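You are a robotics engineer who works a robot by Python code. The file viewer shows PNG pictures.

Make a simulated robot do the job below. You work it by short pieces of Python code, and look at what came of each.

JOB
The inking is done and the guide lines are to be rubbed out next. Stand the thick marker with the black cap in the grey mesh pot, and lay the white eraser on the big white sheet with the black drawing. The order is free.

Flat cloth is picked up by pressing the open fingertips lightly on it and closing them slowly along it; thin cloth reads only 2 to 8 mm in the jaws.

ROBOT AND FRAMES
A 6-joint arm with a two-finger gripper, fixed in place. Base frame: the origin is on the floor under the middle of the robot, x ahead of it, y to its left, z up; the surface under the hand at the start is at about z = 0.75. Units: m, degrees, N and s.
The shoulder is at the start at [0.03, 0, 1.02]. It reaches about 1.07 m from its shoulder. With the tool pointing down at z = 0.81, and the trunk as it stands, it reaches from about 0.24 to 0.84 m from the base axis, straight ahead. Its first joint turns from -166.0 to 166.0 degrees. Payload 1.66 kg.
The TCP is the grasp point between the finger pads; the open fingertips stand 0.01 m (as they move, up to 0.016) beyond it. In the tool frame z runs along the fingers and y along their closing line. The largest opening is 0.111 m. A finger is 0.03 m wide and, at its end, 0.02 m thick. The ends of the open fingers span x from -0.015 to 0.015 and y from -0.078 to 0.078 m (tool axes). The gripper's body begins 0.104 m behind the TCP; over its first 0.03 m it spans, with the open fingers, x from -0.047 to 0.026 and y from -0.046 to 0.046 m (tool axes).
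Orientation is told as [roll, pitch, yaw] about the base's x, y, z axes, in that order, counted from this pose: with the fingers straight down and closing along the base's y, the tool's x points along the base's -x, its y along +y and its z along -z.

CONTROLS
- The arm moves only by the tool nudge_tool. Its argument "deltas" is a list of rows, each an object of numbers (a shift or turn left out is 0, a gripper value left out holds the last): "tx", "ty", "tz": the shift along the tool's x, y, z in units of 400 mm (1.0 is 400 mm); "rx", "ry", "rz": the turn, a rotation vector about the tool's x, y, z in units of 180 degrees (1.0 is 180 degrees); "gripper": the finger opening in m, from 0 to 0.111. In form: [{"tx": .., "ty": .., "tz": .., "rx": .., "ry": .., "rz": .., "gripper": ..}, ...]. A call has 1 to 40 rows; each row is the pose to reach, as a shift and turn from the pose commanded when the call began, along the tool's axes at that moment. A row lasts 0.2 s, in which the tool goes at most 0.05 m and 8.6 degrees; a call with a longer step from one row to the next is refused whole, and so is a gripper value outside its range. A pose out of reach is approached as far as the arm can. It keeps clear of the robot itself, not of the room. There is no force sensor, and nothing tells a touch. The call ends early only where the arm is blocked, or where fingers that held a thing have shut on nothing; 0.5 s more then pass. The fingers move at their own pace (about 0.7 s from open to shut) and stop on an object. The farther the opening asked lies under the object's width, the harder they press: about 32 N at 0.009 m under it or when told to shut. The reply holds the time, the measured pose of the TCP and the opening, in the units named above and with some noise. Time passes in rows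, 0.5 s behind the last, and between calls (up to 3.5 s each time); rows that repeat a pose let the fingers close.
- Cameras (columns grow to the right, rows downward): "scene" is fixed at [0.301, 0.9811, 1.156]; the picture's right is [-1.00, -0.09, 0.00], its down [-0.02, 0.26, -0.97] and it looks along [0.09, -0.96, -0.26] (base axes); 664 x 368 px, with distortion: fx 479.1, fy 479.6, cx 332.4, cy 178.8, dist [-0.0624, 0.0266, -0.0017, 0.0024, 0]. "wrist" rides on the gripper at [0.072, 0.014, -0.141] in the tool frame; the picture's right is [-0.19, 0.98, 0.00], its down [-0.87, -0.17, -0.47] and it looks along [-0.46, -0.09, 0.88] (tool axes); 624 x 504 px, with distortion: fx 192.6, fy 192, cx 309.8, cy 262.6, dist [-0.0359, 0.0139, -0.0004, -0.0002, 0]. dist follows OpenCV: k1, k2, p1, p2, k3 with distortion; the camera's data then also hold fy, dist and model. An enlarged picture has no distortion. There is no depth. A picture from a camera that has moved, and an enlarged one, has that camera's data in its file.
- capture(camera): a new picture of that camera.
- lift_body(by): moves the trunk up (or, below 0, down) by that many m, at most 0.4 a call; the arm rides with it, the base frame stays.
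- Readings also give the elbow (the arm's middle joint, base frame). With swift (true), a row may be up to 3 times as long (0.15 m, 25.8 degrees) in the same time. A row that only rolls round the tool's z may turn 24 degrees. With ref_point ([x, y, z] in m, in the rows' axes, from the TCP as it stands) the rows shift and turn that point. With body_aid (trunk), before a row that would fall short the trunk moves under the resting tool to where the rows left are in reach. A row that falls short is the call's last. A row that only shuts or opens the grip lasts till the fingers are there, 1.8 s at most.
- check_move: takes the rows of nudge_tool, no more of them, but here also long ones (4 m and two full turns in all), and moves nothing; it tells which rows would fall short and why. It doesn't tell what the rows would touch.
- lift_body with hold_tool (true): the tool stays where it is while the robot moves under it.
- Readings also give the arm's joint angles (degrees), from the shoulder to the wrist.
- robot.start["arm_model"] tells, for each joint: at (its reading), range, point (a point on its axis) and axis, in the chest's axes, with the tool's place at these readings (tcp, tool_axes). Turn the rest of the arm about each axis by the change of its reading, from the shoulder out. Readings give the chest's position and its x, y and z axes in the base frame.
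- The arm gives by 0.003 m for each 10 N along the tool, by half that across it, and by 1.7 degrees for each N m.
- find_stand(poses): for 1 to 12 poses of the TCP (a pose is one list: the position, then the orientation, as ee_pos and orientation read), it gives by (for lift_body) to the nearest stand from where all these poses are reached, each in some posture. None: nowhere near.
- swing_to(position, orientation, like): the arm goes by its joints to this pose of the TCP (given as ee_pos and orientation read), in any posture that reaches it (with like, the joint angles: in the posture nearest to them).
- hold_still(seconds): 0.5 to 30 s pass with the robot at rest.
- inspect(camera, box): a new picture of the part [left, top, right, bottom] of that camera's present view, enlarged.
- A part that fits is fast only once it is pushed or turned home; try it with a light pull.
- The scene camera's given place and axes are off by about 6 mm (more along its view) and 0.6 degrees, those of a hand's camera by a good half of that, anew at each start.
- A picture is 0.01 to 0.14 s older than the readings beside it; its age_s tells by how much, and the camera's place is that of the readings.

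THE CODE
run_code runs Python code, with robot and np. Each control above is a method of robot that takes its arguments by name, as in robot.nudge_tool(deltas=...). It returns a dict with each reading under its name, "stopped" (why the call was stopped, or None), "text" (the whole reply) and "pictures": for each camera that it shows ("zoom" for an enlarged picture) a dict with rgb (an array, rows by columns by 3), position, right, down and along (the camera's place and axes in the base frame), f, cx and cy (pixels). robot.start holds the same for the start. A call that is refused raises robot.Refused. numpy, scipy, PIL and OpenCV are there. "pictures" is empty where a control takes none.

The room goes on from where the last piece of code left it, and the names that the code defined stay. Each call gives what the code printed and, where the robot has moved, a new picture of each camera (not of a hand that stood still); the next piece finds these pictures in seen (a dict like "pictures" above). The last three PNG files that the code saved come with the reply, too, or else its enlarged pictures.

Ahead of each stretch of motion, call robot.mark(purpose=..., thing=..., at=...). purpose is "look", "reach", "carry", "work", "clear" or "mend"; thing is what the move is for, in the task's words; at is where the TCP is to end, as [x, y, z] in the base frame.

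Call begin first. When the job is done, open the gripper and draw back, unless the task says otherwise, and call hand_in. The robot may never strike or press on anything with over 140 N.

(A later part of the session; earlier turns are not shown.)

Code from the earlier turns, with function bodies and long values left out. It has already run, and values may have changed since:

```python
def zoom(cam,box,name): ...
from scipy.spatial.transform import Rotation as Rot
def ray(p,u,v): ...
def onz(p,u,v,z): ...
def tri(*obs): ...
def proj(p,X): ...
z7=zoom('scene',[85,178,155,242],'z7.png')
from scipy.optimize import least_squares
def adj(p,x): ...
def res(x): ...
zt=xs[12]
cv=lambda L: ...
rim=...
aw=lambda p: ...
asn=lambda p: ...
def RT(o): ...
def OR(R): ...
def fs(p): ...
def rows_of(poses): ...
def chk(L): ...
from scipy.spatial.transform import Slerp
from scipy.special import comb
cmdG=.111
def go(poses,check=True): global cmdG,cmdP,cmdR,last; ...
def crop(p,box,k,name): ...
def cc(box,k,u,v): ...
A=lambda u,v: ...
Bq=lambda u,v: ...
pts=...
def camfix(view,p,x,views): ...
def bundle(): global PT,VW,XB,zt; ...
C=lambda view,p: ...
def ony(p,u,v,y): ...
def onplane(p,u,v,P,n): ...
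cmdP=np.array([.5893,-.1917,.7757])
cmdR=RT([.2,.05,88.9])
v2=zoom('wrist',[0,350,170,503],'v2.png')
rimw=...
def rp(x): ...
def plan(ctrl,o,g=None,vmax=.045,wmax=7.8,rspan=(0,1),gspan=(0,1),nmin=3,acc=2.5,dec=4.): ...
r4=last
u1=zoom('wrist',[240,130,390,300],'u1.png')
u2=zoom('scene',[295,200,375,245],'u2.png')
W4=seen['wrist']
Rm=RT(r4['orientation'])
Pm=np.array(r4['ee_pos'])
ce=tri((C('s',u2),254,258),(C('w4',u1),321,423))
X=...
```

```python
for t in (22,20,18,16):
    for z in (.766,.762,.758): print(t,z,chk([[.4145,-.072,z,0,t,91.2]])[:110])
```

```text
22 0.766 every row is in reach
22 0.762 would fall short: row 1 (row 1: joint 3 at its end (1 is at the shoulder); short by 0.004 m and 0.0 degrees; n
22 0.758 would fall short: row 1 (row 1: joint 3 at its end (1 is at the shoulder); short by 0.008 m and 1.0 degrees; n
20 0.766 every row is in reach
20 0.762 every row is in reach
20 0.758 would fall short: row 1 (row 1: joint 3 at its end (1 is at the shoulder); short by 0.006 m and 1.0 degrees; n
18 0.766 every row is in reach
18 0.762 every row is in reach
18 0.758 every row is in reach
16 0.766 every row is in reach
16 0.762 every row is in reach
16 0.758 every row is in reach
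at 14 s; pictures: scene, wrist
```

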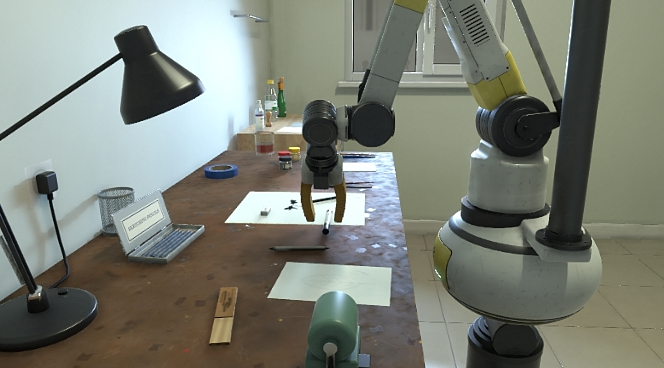

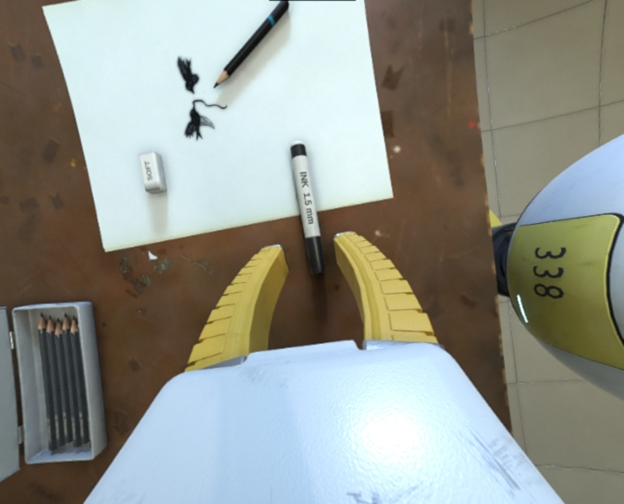

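```python
robot.mark(purpose='reach',thing='thick marker with the black cap',at=[.4145,-.072,.767])
r=go(plan([[.4145,-.072,.7668]],[0,19,91.2],.032,vmax=.018,dec=2.5,acc=1.5))
r5=last
u4=zoom('scene',[300,210,355,242],'u4.png');u5=zoom('wrist',[240,130,390,300],'u5.png')
```

```text
4 rows; cmd [ 0.4145 -0.072   0.7668] [-0.  19.  91.2]
time: 14.7
ee_pos: [0.4148, -0.0735, 0.7676]
orientation: [0.0, 19.0, 91.4]
gripper_width: 0.0327
joint angles: [-1.1, 31.8, 0.0, 165.7, -19.0, 90.0, -90.3]
elbow: [0.231, 0.004, 1.3393]
joints allow a turn about the tool's z of: [260.0, -80.0]
trunk travel left (down, up): [-0.018, 0.572]
chest position: [-0.0015, -0.0002, 1.02]
chest axes: [[1.0, 0.0, 0.0002], [0.0, 1.0, 0.0002], [-0.0002, -0.0002, 1.0]]
{'position': array([0.301 , 0.9811, 1.156 ]), 'right': array([-0.9957, -0.0926,  0.    ]), 'down': array([-0.0241,  0.2588, -0.9656]), 'along': array([ 0.0894, -0.9615, -0.26  ]), 'f': 5521.4, 'cx': 388.6, 'cy': -359.6, 'age_s': 0.04} (370, 664, 3)
{'position': array([ 0.4013, -0.0963,  0.9241]), 'right': array([-0.9857,  0.1566, -0.0618]), 'down': array([0.1447, 0.9757, 0.1645]), 'along': array([ 0.0861,  0.1532, -0.9844]), 'f': 559.5, 'cx': 296.3, 'cy': 393.0, 'age_s': 0.047} (503, 624, 3)
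at 15 s; pictures: scene, wrist, u4.png, u5.png
```

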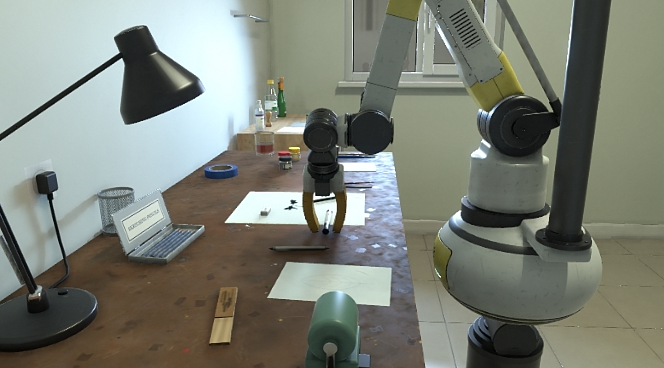

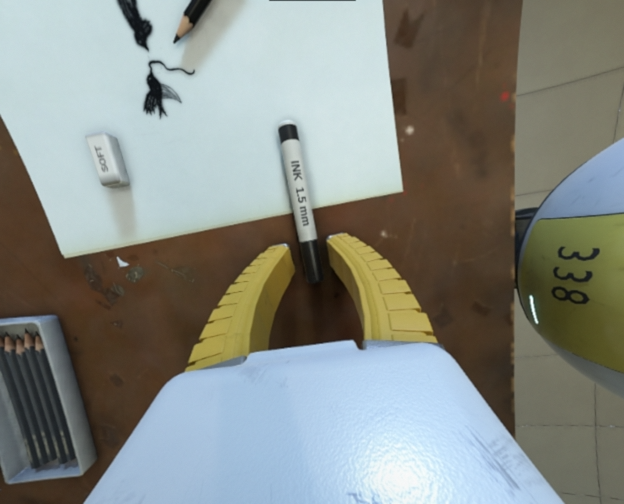

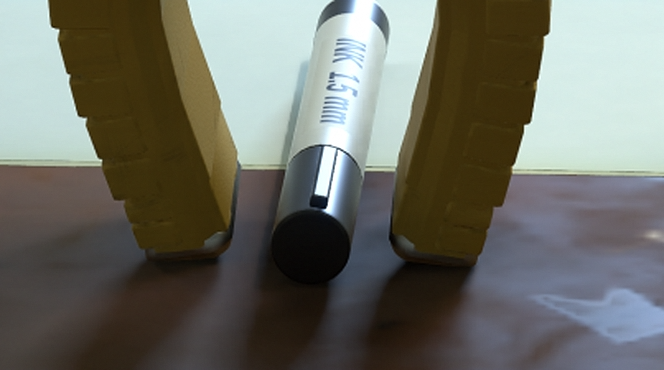

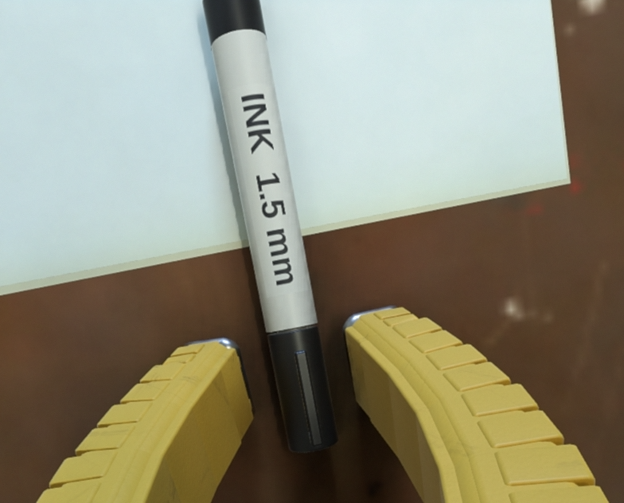

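```python
r=go([(cmdP+[0,0,-.0004],cmdR,.02),(cmdP+[0,0,-.0008],cmdR,.013),(cmdP+[0,0,-.0008],cmdR,.007)])
r6=last
u6=zoom('scene',[300,210,355,242],'u6.png');u7=zoom('wrist',[240,110,390,300],'u7.png')
```

```text
3 rows; cmd [ 0.4145 -0.072   0.766 ] [-0.  19.  91.2]
time: 16.2
ee_pos: [0.4149, -0.073, 0.7655]
orientation: [-0.2, 19.2, 91.5]
gripper_width: 0.0148
joint angles: [-1.4, 32.0, 0.0, 166.0, -19.2, 89.8, -90.0]
elbow: [0.2281, 0.0046, 1.3382]
joints allow a turn about the tool's z of: [260.0, -80.0]
trunk travel left (down, up): [-0.018, 0.572]
chest position: [-0.0015, 0.0001, 1.0198]
chest axes: [[1.0, 0.0, 0.0002], [0.0, 1.0, -0.0001], [-0.0002, 0.0001, 1.0]]
{'position': array([0.301 , 0.9811, 1.156 ]), 'right': array([-0.9957, -0.0926,  0.    ]), 'down': array([-0.0241,  0.2588, -0.9656]), 'along': array([ 0.0894, -0.9615, -0.26  ]), 'f': 5521.4, 'cx': 388.6, 'cy': -359.6, 'age_s': 0.025} (370, 664, 3)
{'position': array([ 0.4004, -0.0956,  0.9234]), 'right': array([-0.9858,  0.1549, -0.0655]), 'down': array([0.1427, 0.9764, 0.1625]), 'along': array([ 0.0891,  0.1508, -0.9845]), 'f': 499.5, 'cx': 298.0, 'cy': 404.8, 'age_s': 0.032} (503, 624, 3)
at 16 s; pictures: scene, wrist, u6.png, u7.png
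```

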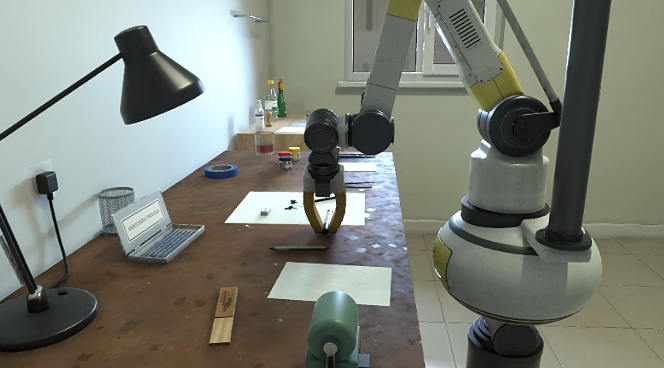

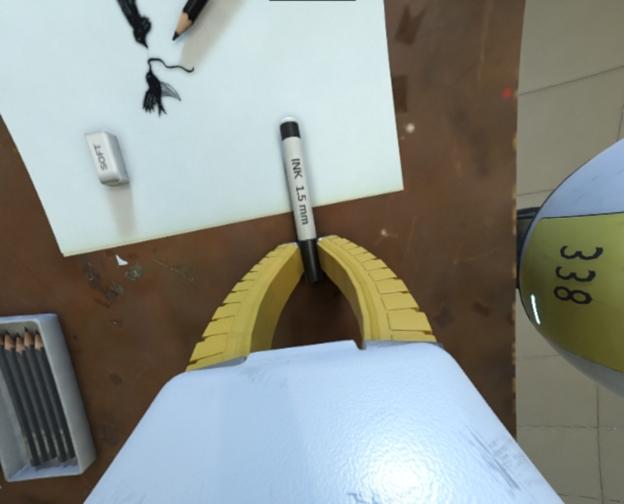

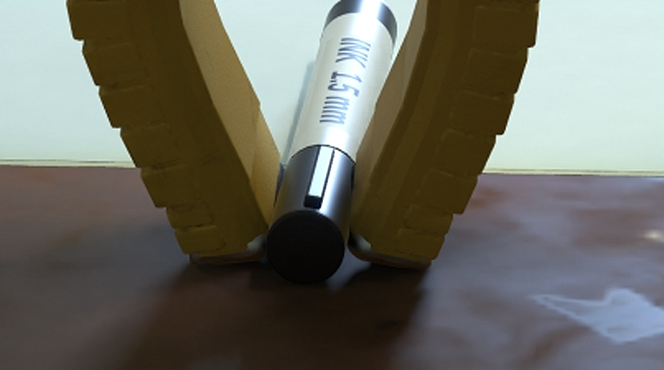

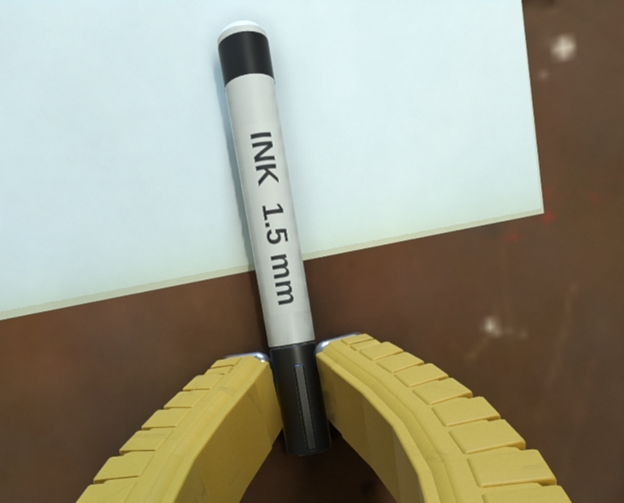

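```python
robot.mark(purpose='carry',thing='thick marker with the black cap',at=[.90,-.038,.87])
r=go(plan([cmdP+[.002,0,.04]],cmdR,vmax=.025,dec=2,acc=2))
r7=last
u8=zoom('scene',[290,185,370,242],'u8.png');u9=zoom('wrist',[240,110,390,300],'u9.png')
```

```text
4 rows; cmd [ 0.4165 -0.072   0.806 ] [-0.  19.  91.2]
time: 17.6
ee_pos: [0.4137, -0.0729, 0.8056]
orientation: [0.0, 19.2, 91.5]
gripper_width: 0.0132
joint angles: [-1.4, 24.1, 0.0, 157.9, -19.2, 90.0, -90.0]
elbow: [0.1798, 0.0022, 1.3625]
joints allow a turn about the tool's z of: [260.0, -80.0]
trunk travel left (down, up): [-0.018, 0.572]
chest position: [-0.0013, -0.0, 1.0198]
chest axes: [[1.0, 0.0, 0.0], [0.0, 1.0, 0.0], [0.0, 0.0, 1.0]]
{'position': array([0.301 , 0.9811, 1.156 ]), 'right': array([-0.9957, -0.0926,  0.    ]), 'down': array([-0.0241,  0.2588, -0.9656]), 'along': array([ 0.0894, -0.9615, -0.26  ]), 'f': 3104.2, 'cx': 347.7, 'cy': -40.1, 'age_s': 0.047} (370, 664, 3)
{'position': array([ 0.4017, -0.0947,  0.9629]), 'right': array([-0.9859,  0.1546, -0.064 ]), 'down': array([0.1426, 0.9764, 0.1625]), 'along': array([ 0.0876,  0.1511, -0.9846]), 'f': 499.5, 'cx': 298.0, 'cy': 404.8, 'age_s': 0.02} (503, 624, 3)
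at 18 s; pictures: scene, wrist, u8.png, u9.png
```

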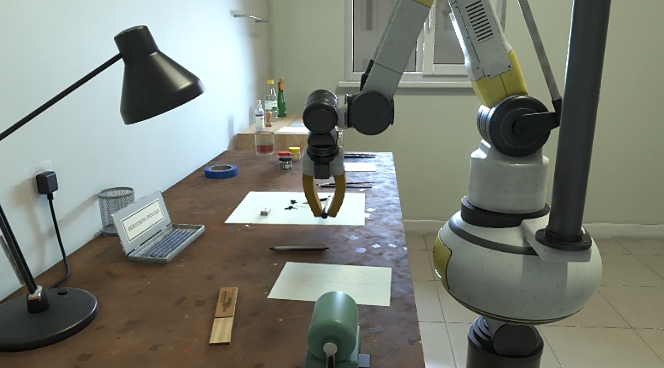

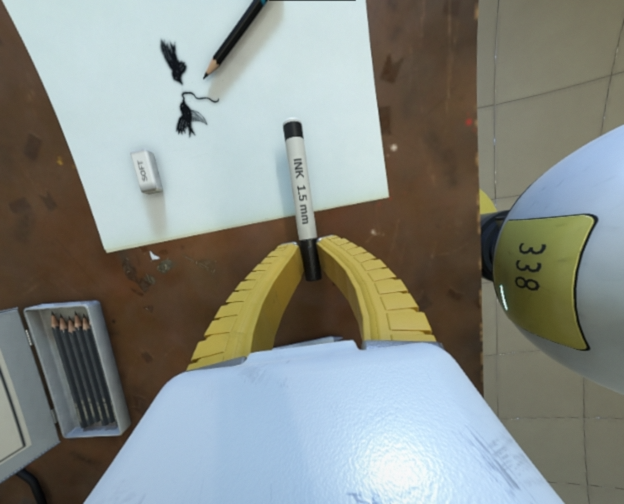

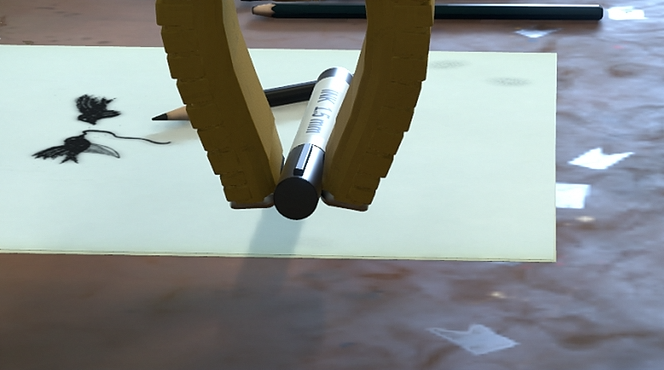

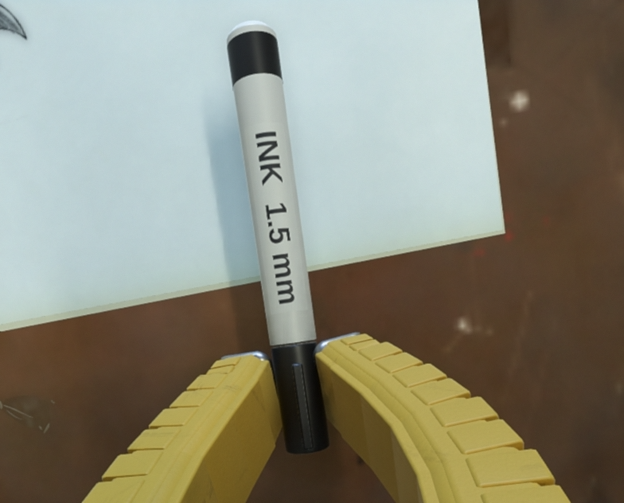

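```python
Rm=RT(r7['orientation']);Pm=np.array(r7['ee_pos'])
ce=tri((C('s',u8),296,198),(C('w7',u9),308,451));tl=tri((C('s',u8),335,85),(C('w7',u9),250,23))
print(ce,tl,np.linalg.norm(ce[0]-tl[0]));tailT=Rm.T@(tl[0]-Pm);capT=Rm.T@(ce[0]-Pm);print(tailT,capT)
L=plan([[.44,-.07,.99],[.80,-.04,1.06],[.889,-.038,.995]],[0,-77,-2.5],rspan=(0,.9))
for p,R,g in L:
    w=p-.25*R[:,2];az=np.arctan2(w[1],w[0]-.03);z=Rot.from_euler('z',-az).apply(R[:,2])
    print(p,'tail',p+R@tailT,'wrist',w,'j4 %.0f j5 %.0f'%(np.degrees(np.arctan2(z[1],-z[2])),np.degrees(np.arccos(z[0]))),'lamp %.2f'%np.linalg.norm(w-[.64,.263,1.08]))
print(robot.check_move(deltas=rows_of(L))['text'])
```

```text
(array([ 0.4175, -0.0528,  0.7947]), [0.0, 0.0]) (array([ 0.4159, -0.1928,  0.7933]), [0.001, 0.001]) 0.13999896422241545
[0.1092 0.0009 0.051 ] [-0.0225 -0.0043  0.0037]
[ 0.4185 -0.0718  0.818 ] tail [ 0.4171 -0.1912  0.8016] wrist [0.4115 0.0022 1.0567] j4 -17 j5 88 lamp 0.35
[ 0.4254 -0.0713  0.841 ] tail [ 0.4182 -0.1891  0.8168] wrist [ 0.4069 -0.0115  1.083 ] j4 -14 j5 85 lamp 0.36
[ 0.4388 -0.0701  0.8678] tail [ 0.4254 -0.185   0.8337] wrist [ 0.4045 -0.0275  1.1117] j4 -9 j5 81 lamp 0.38
[ 0.4569 -0.0686  0.8925] tail [ 0.4384 -0.1792  0.8483] wrist [ 0.4057 -0.042   1.1358] j4 -5 j5 78 lamp 0.39
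[ 0.4793 -0.0668  0.9151] tail [ 0.4567 -0.172   0.8608] wrist [ 0.4101 -0.0546  1.155 ] j4 -1 j5 74 lamp 0.40
[ 0.5052 -0.0647  0.9355] tail [ 0.4798 -0.1635  0.8713] wrist [ 0.4174 -0.0653  1.1696] j4 4 j5 70 lamp 0.41
[ 0.534  -0.0624  0.9537] tail [ 0.5072 -0.1538  0.8799] wrist [ 0.4274 -0.0739  1.1796] j4 8 j5 66 lamp 0.41
[ 0.5652 -0.0599  0.9698] tail [ 0.5383 -0.1432  0.887 ] wrist [ 0.4397 -0.0802  1.185 ] j4 12 j5 62 lamp 0.41
[ 0.5982 -0.0573  0.9836] tail [ 0.5724 -0.1319  0.8925] wrist [ 0.4542 -0.084   1.1862] j4 15 j5 57 lamp 0.41
[ 0.6322 -0.0547  0.9951] tail [ 0.6089 -0.12    0.8966] wrist [ 0.4705 -0.0854  1.1832] j4 18 j5 52 lamp 0.40
[ 0.6668 -0.0521  1.0044] tail [ 0.6472 -0.1078  0.8994] wrist [ 0.4883 -0.0844  1.1764] j4 20 j5 47 lamp 0.39
[ 0.7013 -0.0495  1.0114] tail [ 0.6866 -0.0955  0.901 ] wrist [ 0.5074 -0.0809  1.1659] j4 22 j5 42 lamp 0.38
[ 0.7352 -0.047   1.0161] tail [ 0.7264 -0.0834  0.9015] wrist [ 0.5273 -0.075   1.1522] j4 23 j5 36 lamp 0.36
[ 0.7677 -0.0448  1.0185] tail [ 0.7659 -0.0716  0.901 ] wrist [ 0.5479 -0.0669  1.1354] j4 23 j5 31 lamp 0.35
[ 0.7983 -0.0427  1.0185] tail [ 0.8044 -0.0605  0.8994] wrist [ 0.5685 -0.0567  1.116 ] j4 21 j5 25 lamp 0.33
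[ 0.8264 -0.041   1.0161] tail [ 0.841  -0.0502  0.8968] wrist [ 0.5889 -0.0447  1.0942] j4 16 j5 19 lamp 0.31
[ 0.8484 -0.0397  1.0121] tail [ 0.871  -0.0419  0.8937] wrist [ 0.6062 -0.0327  1.0735] j4 6 j5 14 lamp 0.30
[ 0.8696 -0.0387  1.0055] tail [ 0.8947 -0.0389  0.8876] wrist [ 0.6262 -0.0281  1.0617] j4 1 j5 13 lamp 0.29
[ 0.8844 -0.0381  0.9981] tail [ 0.9096 -0.0383  0.8802] wrist [ 0.641  -0.0275  1.0543] j4 0 j5 13 lamp 0.29
[ 0.889 -0.038  0.995] tail [ 0.9142 -0.0382  0.8771] wrist [ 0.6456 -0.0274  1.0512] j4 0 j5 13 lamp 0.29
every row is in reach
at 18 s; pictures: scene, wrist
```

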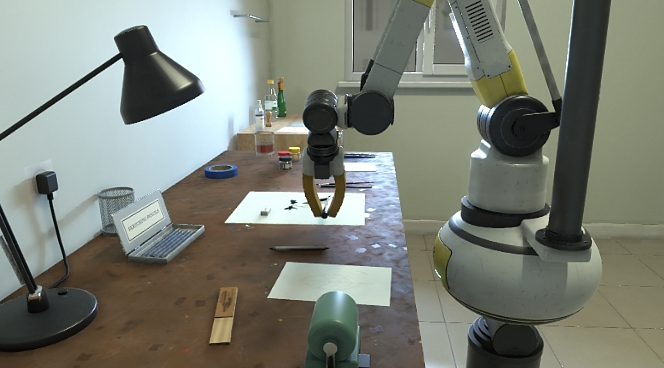

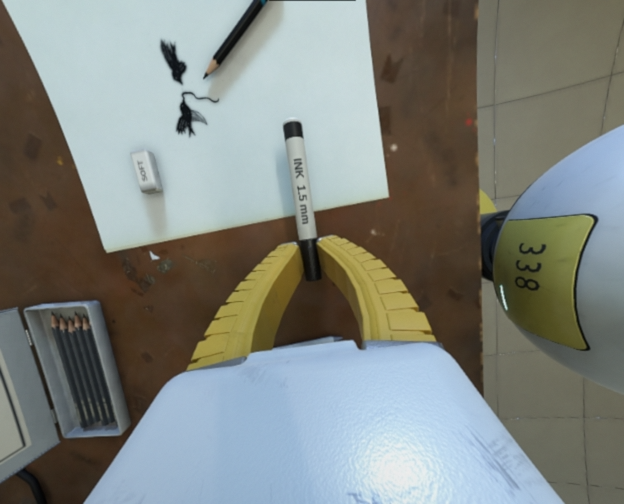

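```python
robot.mark(purpose='carry',thing='thick marker with the black cap',at=[.889,-.038,.87])
r=go(plan([[.44,-.07,.99],[.80,-.04,1.05],[.888,-.038,.995]],[0,-76,-2.5]))
r8=last
t1=zoom('scene',[70,105,200,240],'t1.png');t2=zoom('wrist',[200,0,420,300],'t2.png')
```

```text
19 rows; cmd [ 0.888 -0.038  0.995] [ -0.  -76.   -2.5]
time: 21.9
ee_pos: [0.8859, -0.0387, 0.9931]
orientation: [-0.6, -76.1, -1.7]
gripper_width: 0.0132
joint angles: [2.7, 44.3, 0.0, 132.8, 1.5, 14.0, -1.7]
elbow: [0.291, -0.0123, 1.2868]
joints allow a turn about the tool's z of: [170.0, -170.0]
trunk travel left (down, up): [-0.018, 0.572]
chest position: [-0.0014, -0.0001, 1.0198]
chest axes: [[1.0, 0.0, 0.0001], [0.0, 1.0, 0.0001], [-0.0001, -0.0001, 1.0]]
{'position': array([0.301 , 0.9811, 1.156 ]), 'right': array([-0.9957, -0.0926,  0.    ]), 'down': array([-0.0241,  0.2588, -0.9656]), 'along': array([ 0.0894, -0.9615, -0.26  ]), 'f': 1288.4, 'cx': 872.0, 'cy': 201.5, 'age_s': 0.016} (370, 664, 3)
{'position': array([ 0.733 , -0.0189,  0.9586]), 'right': array([0.0855, 0.9795, 0.1825]), 'down': array([-0.2558, -0.1555,  0.9541]), 'along': array([ 0.9629, -0.1282,  0.2372]), 'f': 317.3, 'cx': 311.5, 'cy': 440.4, 'age_s': 0.023} (503, 624, 3)
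at 22 s; pictures: scene, wrist, t1.png, t2.png
```

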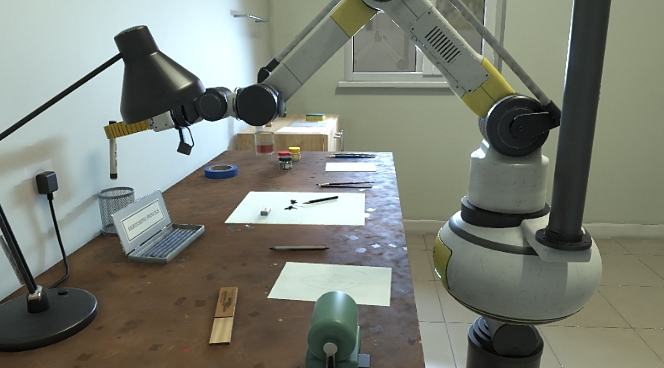

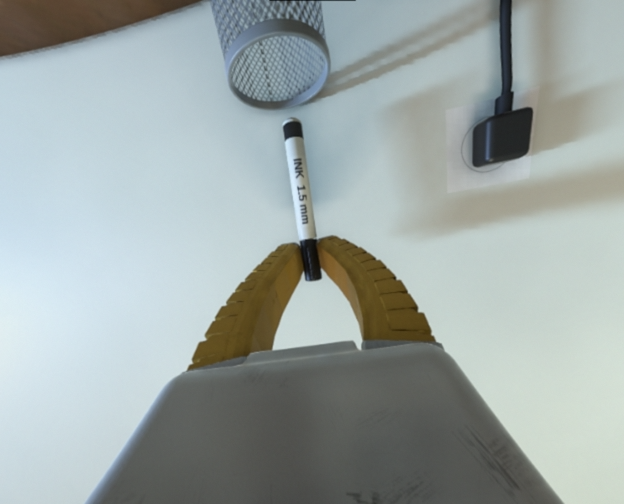

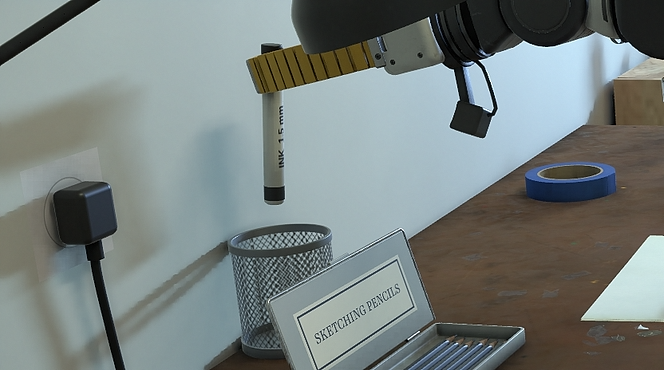

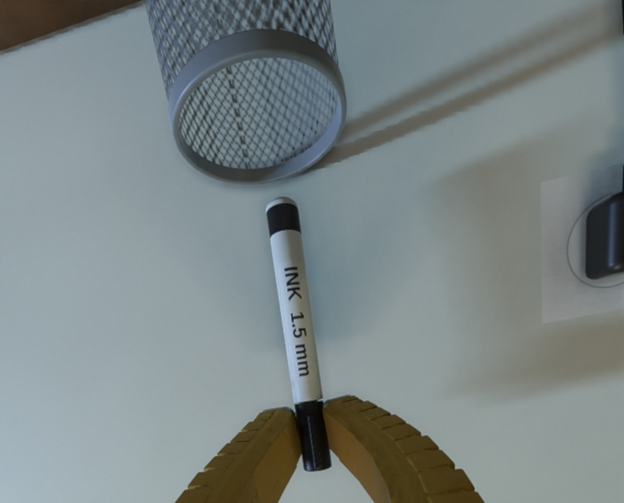

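```python
Rm=RT(r8['orientation']);Pm=np.array(r8['ee_pos'])
tl=tri((C('s',t1),275,203),(C('w8',t2),281,201));ce=tri((C('s',t1),271,44),(C('w8',t2),318,468));print('tail',tl,'cap',ce,Pm+Rm@tailT)
rim8=[(172,125),(185,160),(215,179),(250,184),(300,174),(335,145),(346,110),(330,72),(295,53),(260,50),(215,64),(185,92)]
def rp2(x):
    f=lambda p,L,z,R:[np.linalg.norm(onz(p,u,v,z)[:2]-x[:2])-R for u,v in L]
    return np.array(f(C('s',z7),rim,x[2],x[3])+f(C('w3',v2),rimw,x[2],x[3])+f(C('w8',t2),rim8,x[2],x[3]))
s=least_squares(rp2,[.91,-.04,.85,.045]);print(s.x,np.abs(s.fun).max())
for n,uv,y in [('cam front low',(449,127),-.005),('cam back low',(484,139),-.005),('body low',(392,75),.012),('finger tip low',(257,94),-.01),('finger mid',(310,84),.004)]:
    print(n,ony(C('s',t1),*uv,y))
print('lid top near corner',[onz(C('s',z7),*uv,.8475) for uv in [(284,211),(566,62),(412,134)]],'hinge',onz(C('s',z7),590,287,.762))
```

```text
tail (array([ 0.9098, -0.0369,  0.8771]), [0.0002, 0.0002]) cap (array([ 0.8971, -0.0415,  1.0135]), [0.001, 0.001]) [ 0.9092 -0.039   0.8748]
[ 0.9111 -0.0388  0.8466  0.0419] 0.0030620199194546574
cam front low [ 0.7352 -0.005   0.9513]
cam back low [ 0.707  -0.005   0.9418]
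body low [0.7701 0.012  0.996 ]
finger tip low [ 0.8967 -0.01    0.9761]
finger mid [0.8428 0.004  0.9871]
lid top near corner [array([0.8278, 0.1246, 0.8475]), array([ 0.8123, -0.0644,  0.8475]), array([0.8273, 0.0356, 0.8475])] hinge [ 0.795  -0.0292  0.762 ]
at 22 s; pictures: none, as the robot has not moved
```

```python
robot.mark(purpose='carry',thing='thick marker with the black cap',at=[.889,-.0385,.87])
r=go(plan([[.889,-.0385,.870]],cmdR,vmax=.025,dec=4,acc=2))
r9=last
t3=zoom('scene',[85,160,205,245],'t3.png');t4=zoom('wrist',[200,60,420,300],'t4.png')
```

```text
8 rows; cmd [ 0.889  -0.0385  0.87  ] [ -0.  -76.   -2.5]
time: 23.9
ee_pos: [0.8886, -0.0381, 0.8683]
orientation: [-0.6, -76.1, -1.4]
gripper_width: 0.0132
joint angles: [2.6, 58.8, 0.0, 145.4, 1.2, 14.0, -1.5]
elbow: [0.3492, -0.0168, 1.2144]
joints allow a turn about the tool's z of: [170.0, -170.0]
trunk travel left (down, up): [-0.018, 0.572]
chest position: [-0.0014, -0.0, 1.0199]
chest axes: [[1.0, 0.0, 0.0001], [0.0, 1.0, 0.0], [-0.0001, 0.0, 1.0]]
{'position': array([0.301 , 0.9811, 1.156 ]), 'right': array([-0.9957, -0.0926,  0.    ]), 'down': array([-0.0241,  0.2588, -0.9656]), 'along': array([ 0.0894, -0.9615, -0.26  ]), 'f': 2050.0, 'cx': 1146.6, 'cy': 80.6, 'age_s': 0.042} (370, 664, 3)
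{'position': array([ 0.7336, -0.0173,  0.8346]), 'right': array([0.0845, 0.98  , 0.1802]), 'down': array([-0.2558, -0.1535,  0.9545]), 'along': array([ 0.963 , -0.1268,  0.2377]), 'f': 394.2, 'cx': 311.3, 'cy': 425.2, 'age_s': 0.049} (503, 624, 3)
at 24 s; pictures: scene, wrist, t3.png, t4.png
```

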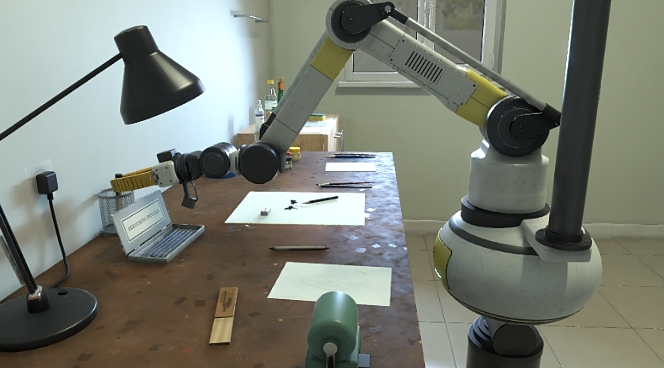

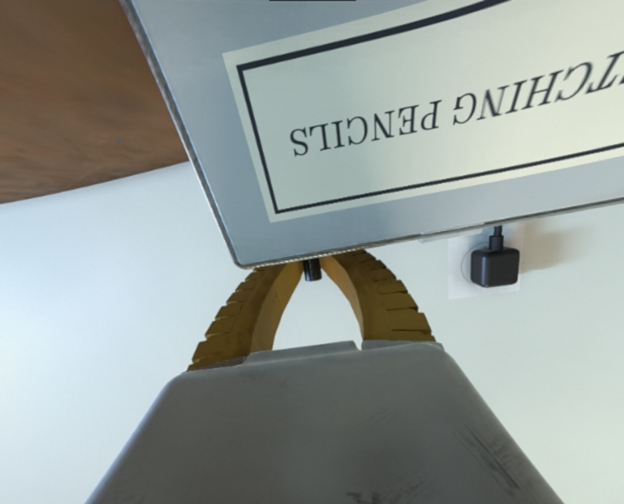

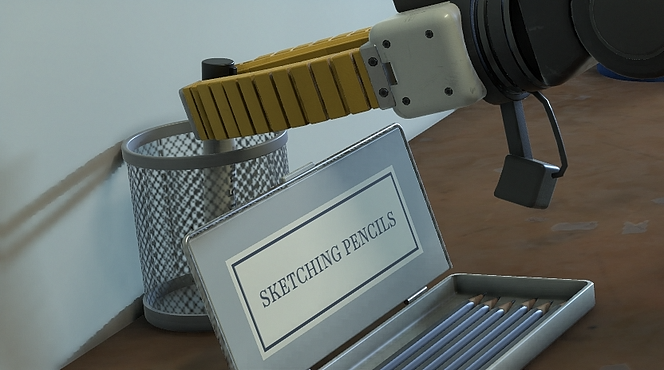

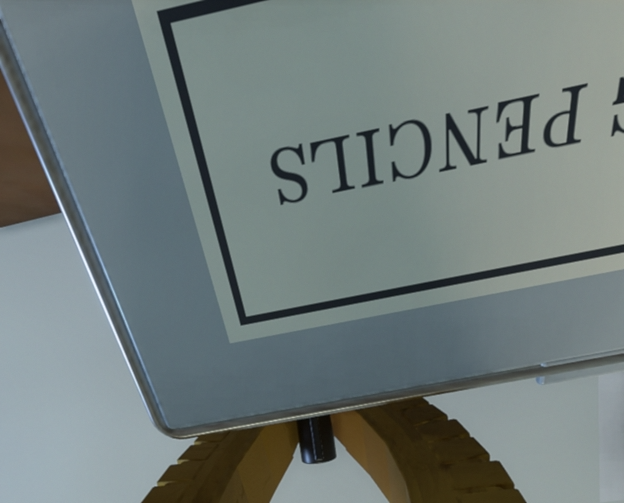

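```python
robot.mark(purpose='clear',thing='thick marker with the black cap',at=[.76,-.04,1.0])
r=go([(cmdP,cmdR,.055)])
t5=zoom('scene',[85,160,205,245],'t5.png')
```

```text
1 rows; cmd [ 0.889  -0.0385  0.87  ] [ -0.  -76.   -2.5]
time: 24.8
ee_pos: [0.8885, -0.038, 0.8684]
orientation: [-0.8, -76.1, -1.4]
gripper_width: 0.0558
joint angles: [2.6, 58.7, 0.0, 145.5, 1.2, 14.0, -1.4]
elbow: [0.3492, -0.0168, 1.2144]
joints allow a turn about the tool's z of: [170.0, -170.0]
trunk travel left (down, up): [-0.018, 0.572]
chest position: [-0.0013, -0.0, 1.0198]
chest axes: [[1.0, 0.0, 0.0], [0.0, 1.0, 0.0], [0.0, 0.0, 1.0]]
{'position': array([0.301 , 0.9811, 1.156 ]), 'right': array([-0.9957, -0.0926,  0.    ]), 'down': array([-0.0241,  0.2588, -0.9656]), 'along': array([ 0.0894, -0.9615, -0.26  ]), 'f': 2050.0, 'cx': 1146.6, 'cy': 80.6, 'age_s': 0.045} (370, 664, 3)
at 25 s; pictures: scene, wrist, t5.png
```

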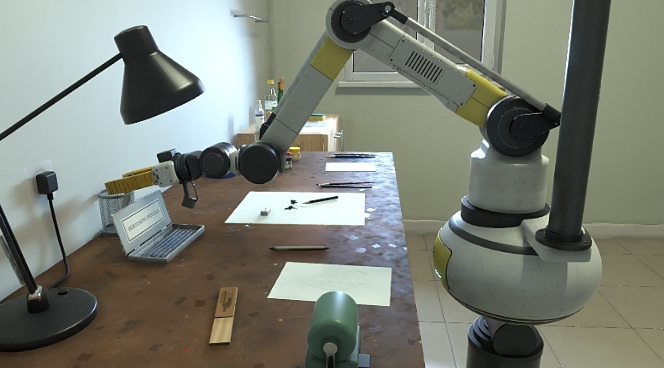

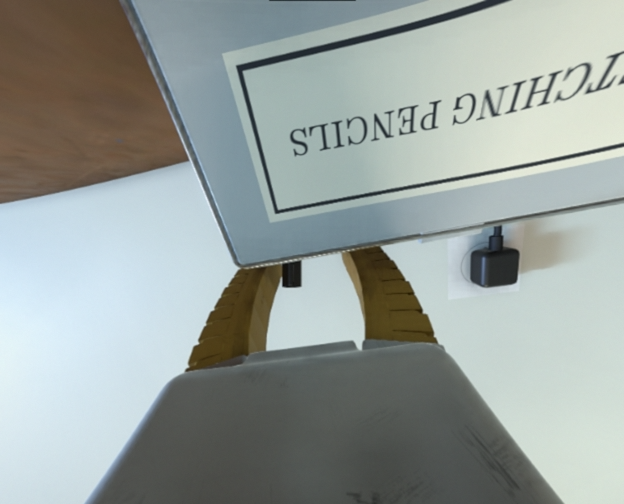

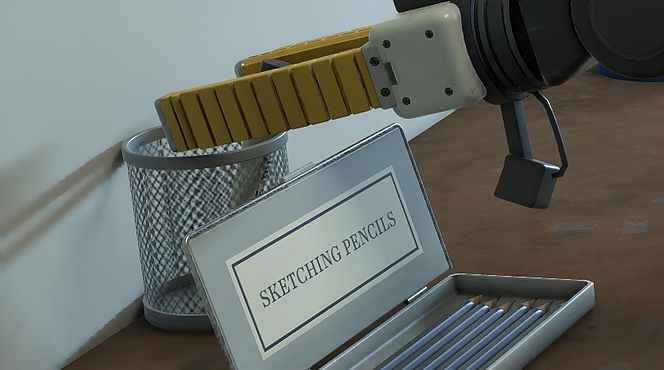

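```python
robot.mark(purpose='clear',thing='thick marker with the black cap',at=[.78,-.04,1.0])
r=go(plan([[.889,-.0395,.95],[.87,-.04,.99],[.78,-.04,1.0]],[0,-60,-2.5],.111,rspan=(.25,1),gspan=(0,.7),dec=3))
f1=zoom('scene',[80,160,220,270],'f1.png');f2=zoom('wrist',[200,40,400,240],'f2.png');f3=zoom('scene',[215,170,385,260],'f3.png')
```

```text
7 rows; cmd [ 0.78 -0.04  1.  ] [  0.  -60.   -2.5]
time: 26.8
ee_pos: [0.7807, -0.0416, 0.9978]
orientation: [0.2, -60.0, -2.3]
gripper_width: 0.1103
joint angles: [3.5, 27.8, 0.0, 131.3, 2.3, 30.0, -2.6]
elbow: [0.2047, -0.0116, 1.3491]
joints allow a turn about the tool's z of: [170.0, -170.0]
trunk travel left (down, up): [-0.018, 0.572]
chest position: [-0.0012, -0.0, 1.0198]
chest axes: [[1.0, 0.0, -0.0001], [0.0, 1.0, 0.0], [0.0001, 0.0, 1.0]]
{'position': array([0.301 , 0.9811, 1.156 ]), 'right': array([-0.9957, -0.0926,  0.    ]), 'down': array([-0.0241,  0.2588, -0.9656]), 'along': array([ 0.0894, -0.9615, -0.26  ]), 'f': 1581.8, 'cx': 944.5, 'cy': 62.1, 'age_s': 0.032} (370, 664, 3)
{'position': array([ 0.6211, -0.0224,  1.0079]), 'right': array([0.1344, 0.9772, 0.1646]), 'down': array([ 0.0171, -0.1684,  0.9856]), 'along': array([ 0.9908, -0.1297, -0.0394]), 'f': 471.3, 'cx': 336.0, 'cy': 558.4, 'age_s': 0.039} (503, 624, 3)
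{'position': array([0.301 , 0.9811, 1.156 ]), 'right': array([-0.9957, -0.0926,  0.    ]), 'down': array([-0.0241,  0.2588, -0.9656]), 'along': array([ 0.0894, -0.9615, -0.26  ]), 'f': 1860.1, 'cx': 459.3, 'cy': 43.5, 'age_s': 0.032} (370, 664, 3)
at 27 s; pictures: scene, wrist, f1.png, f2.png, f3.png
```

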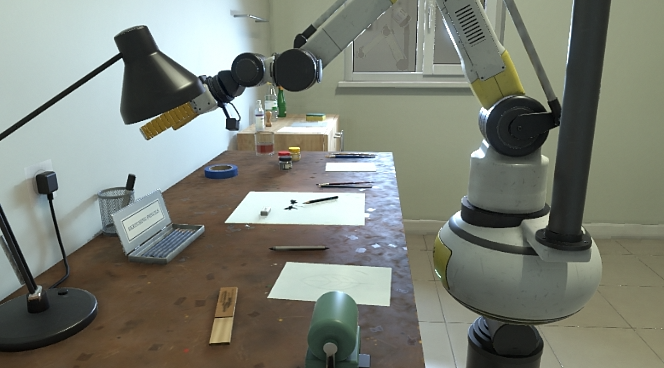

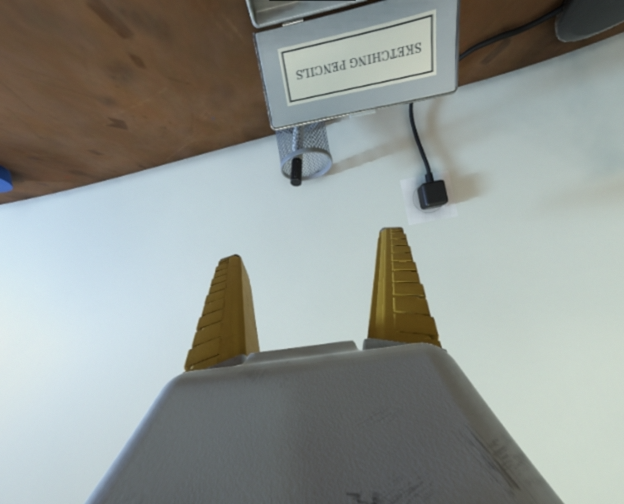

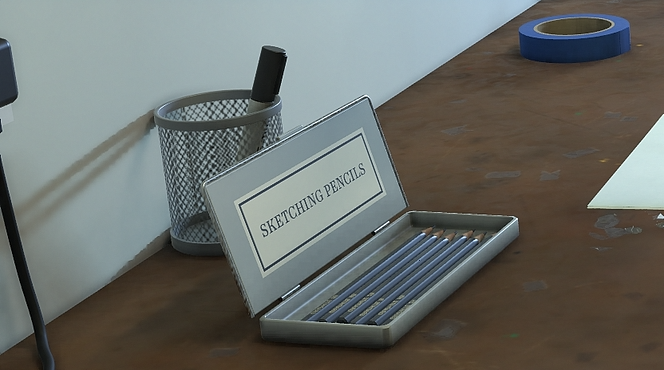

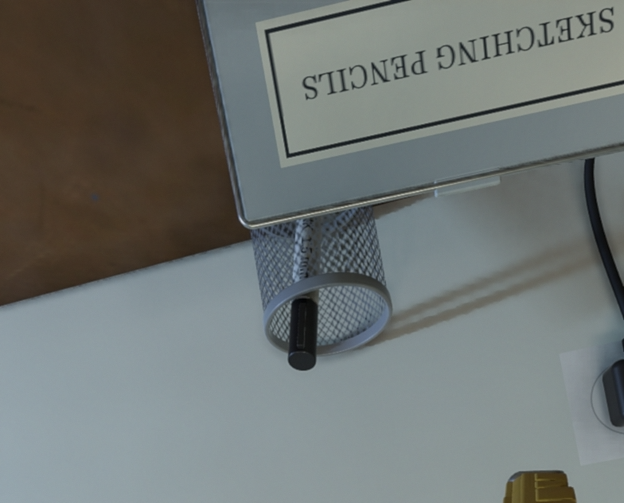

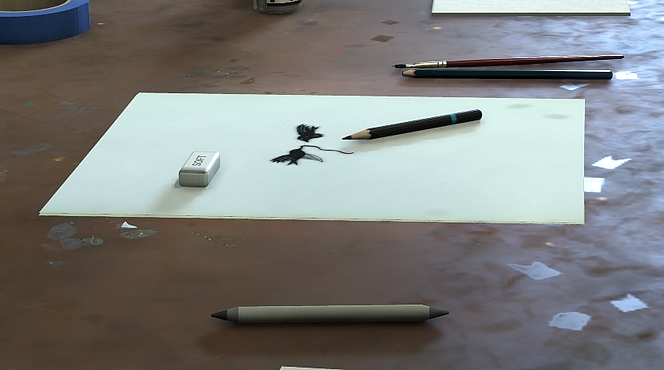

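Request:
hand_in()

```text
Handed in.
```

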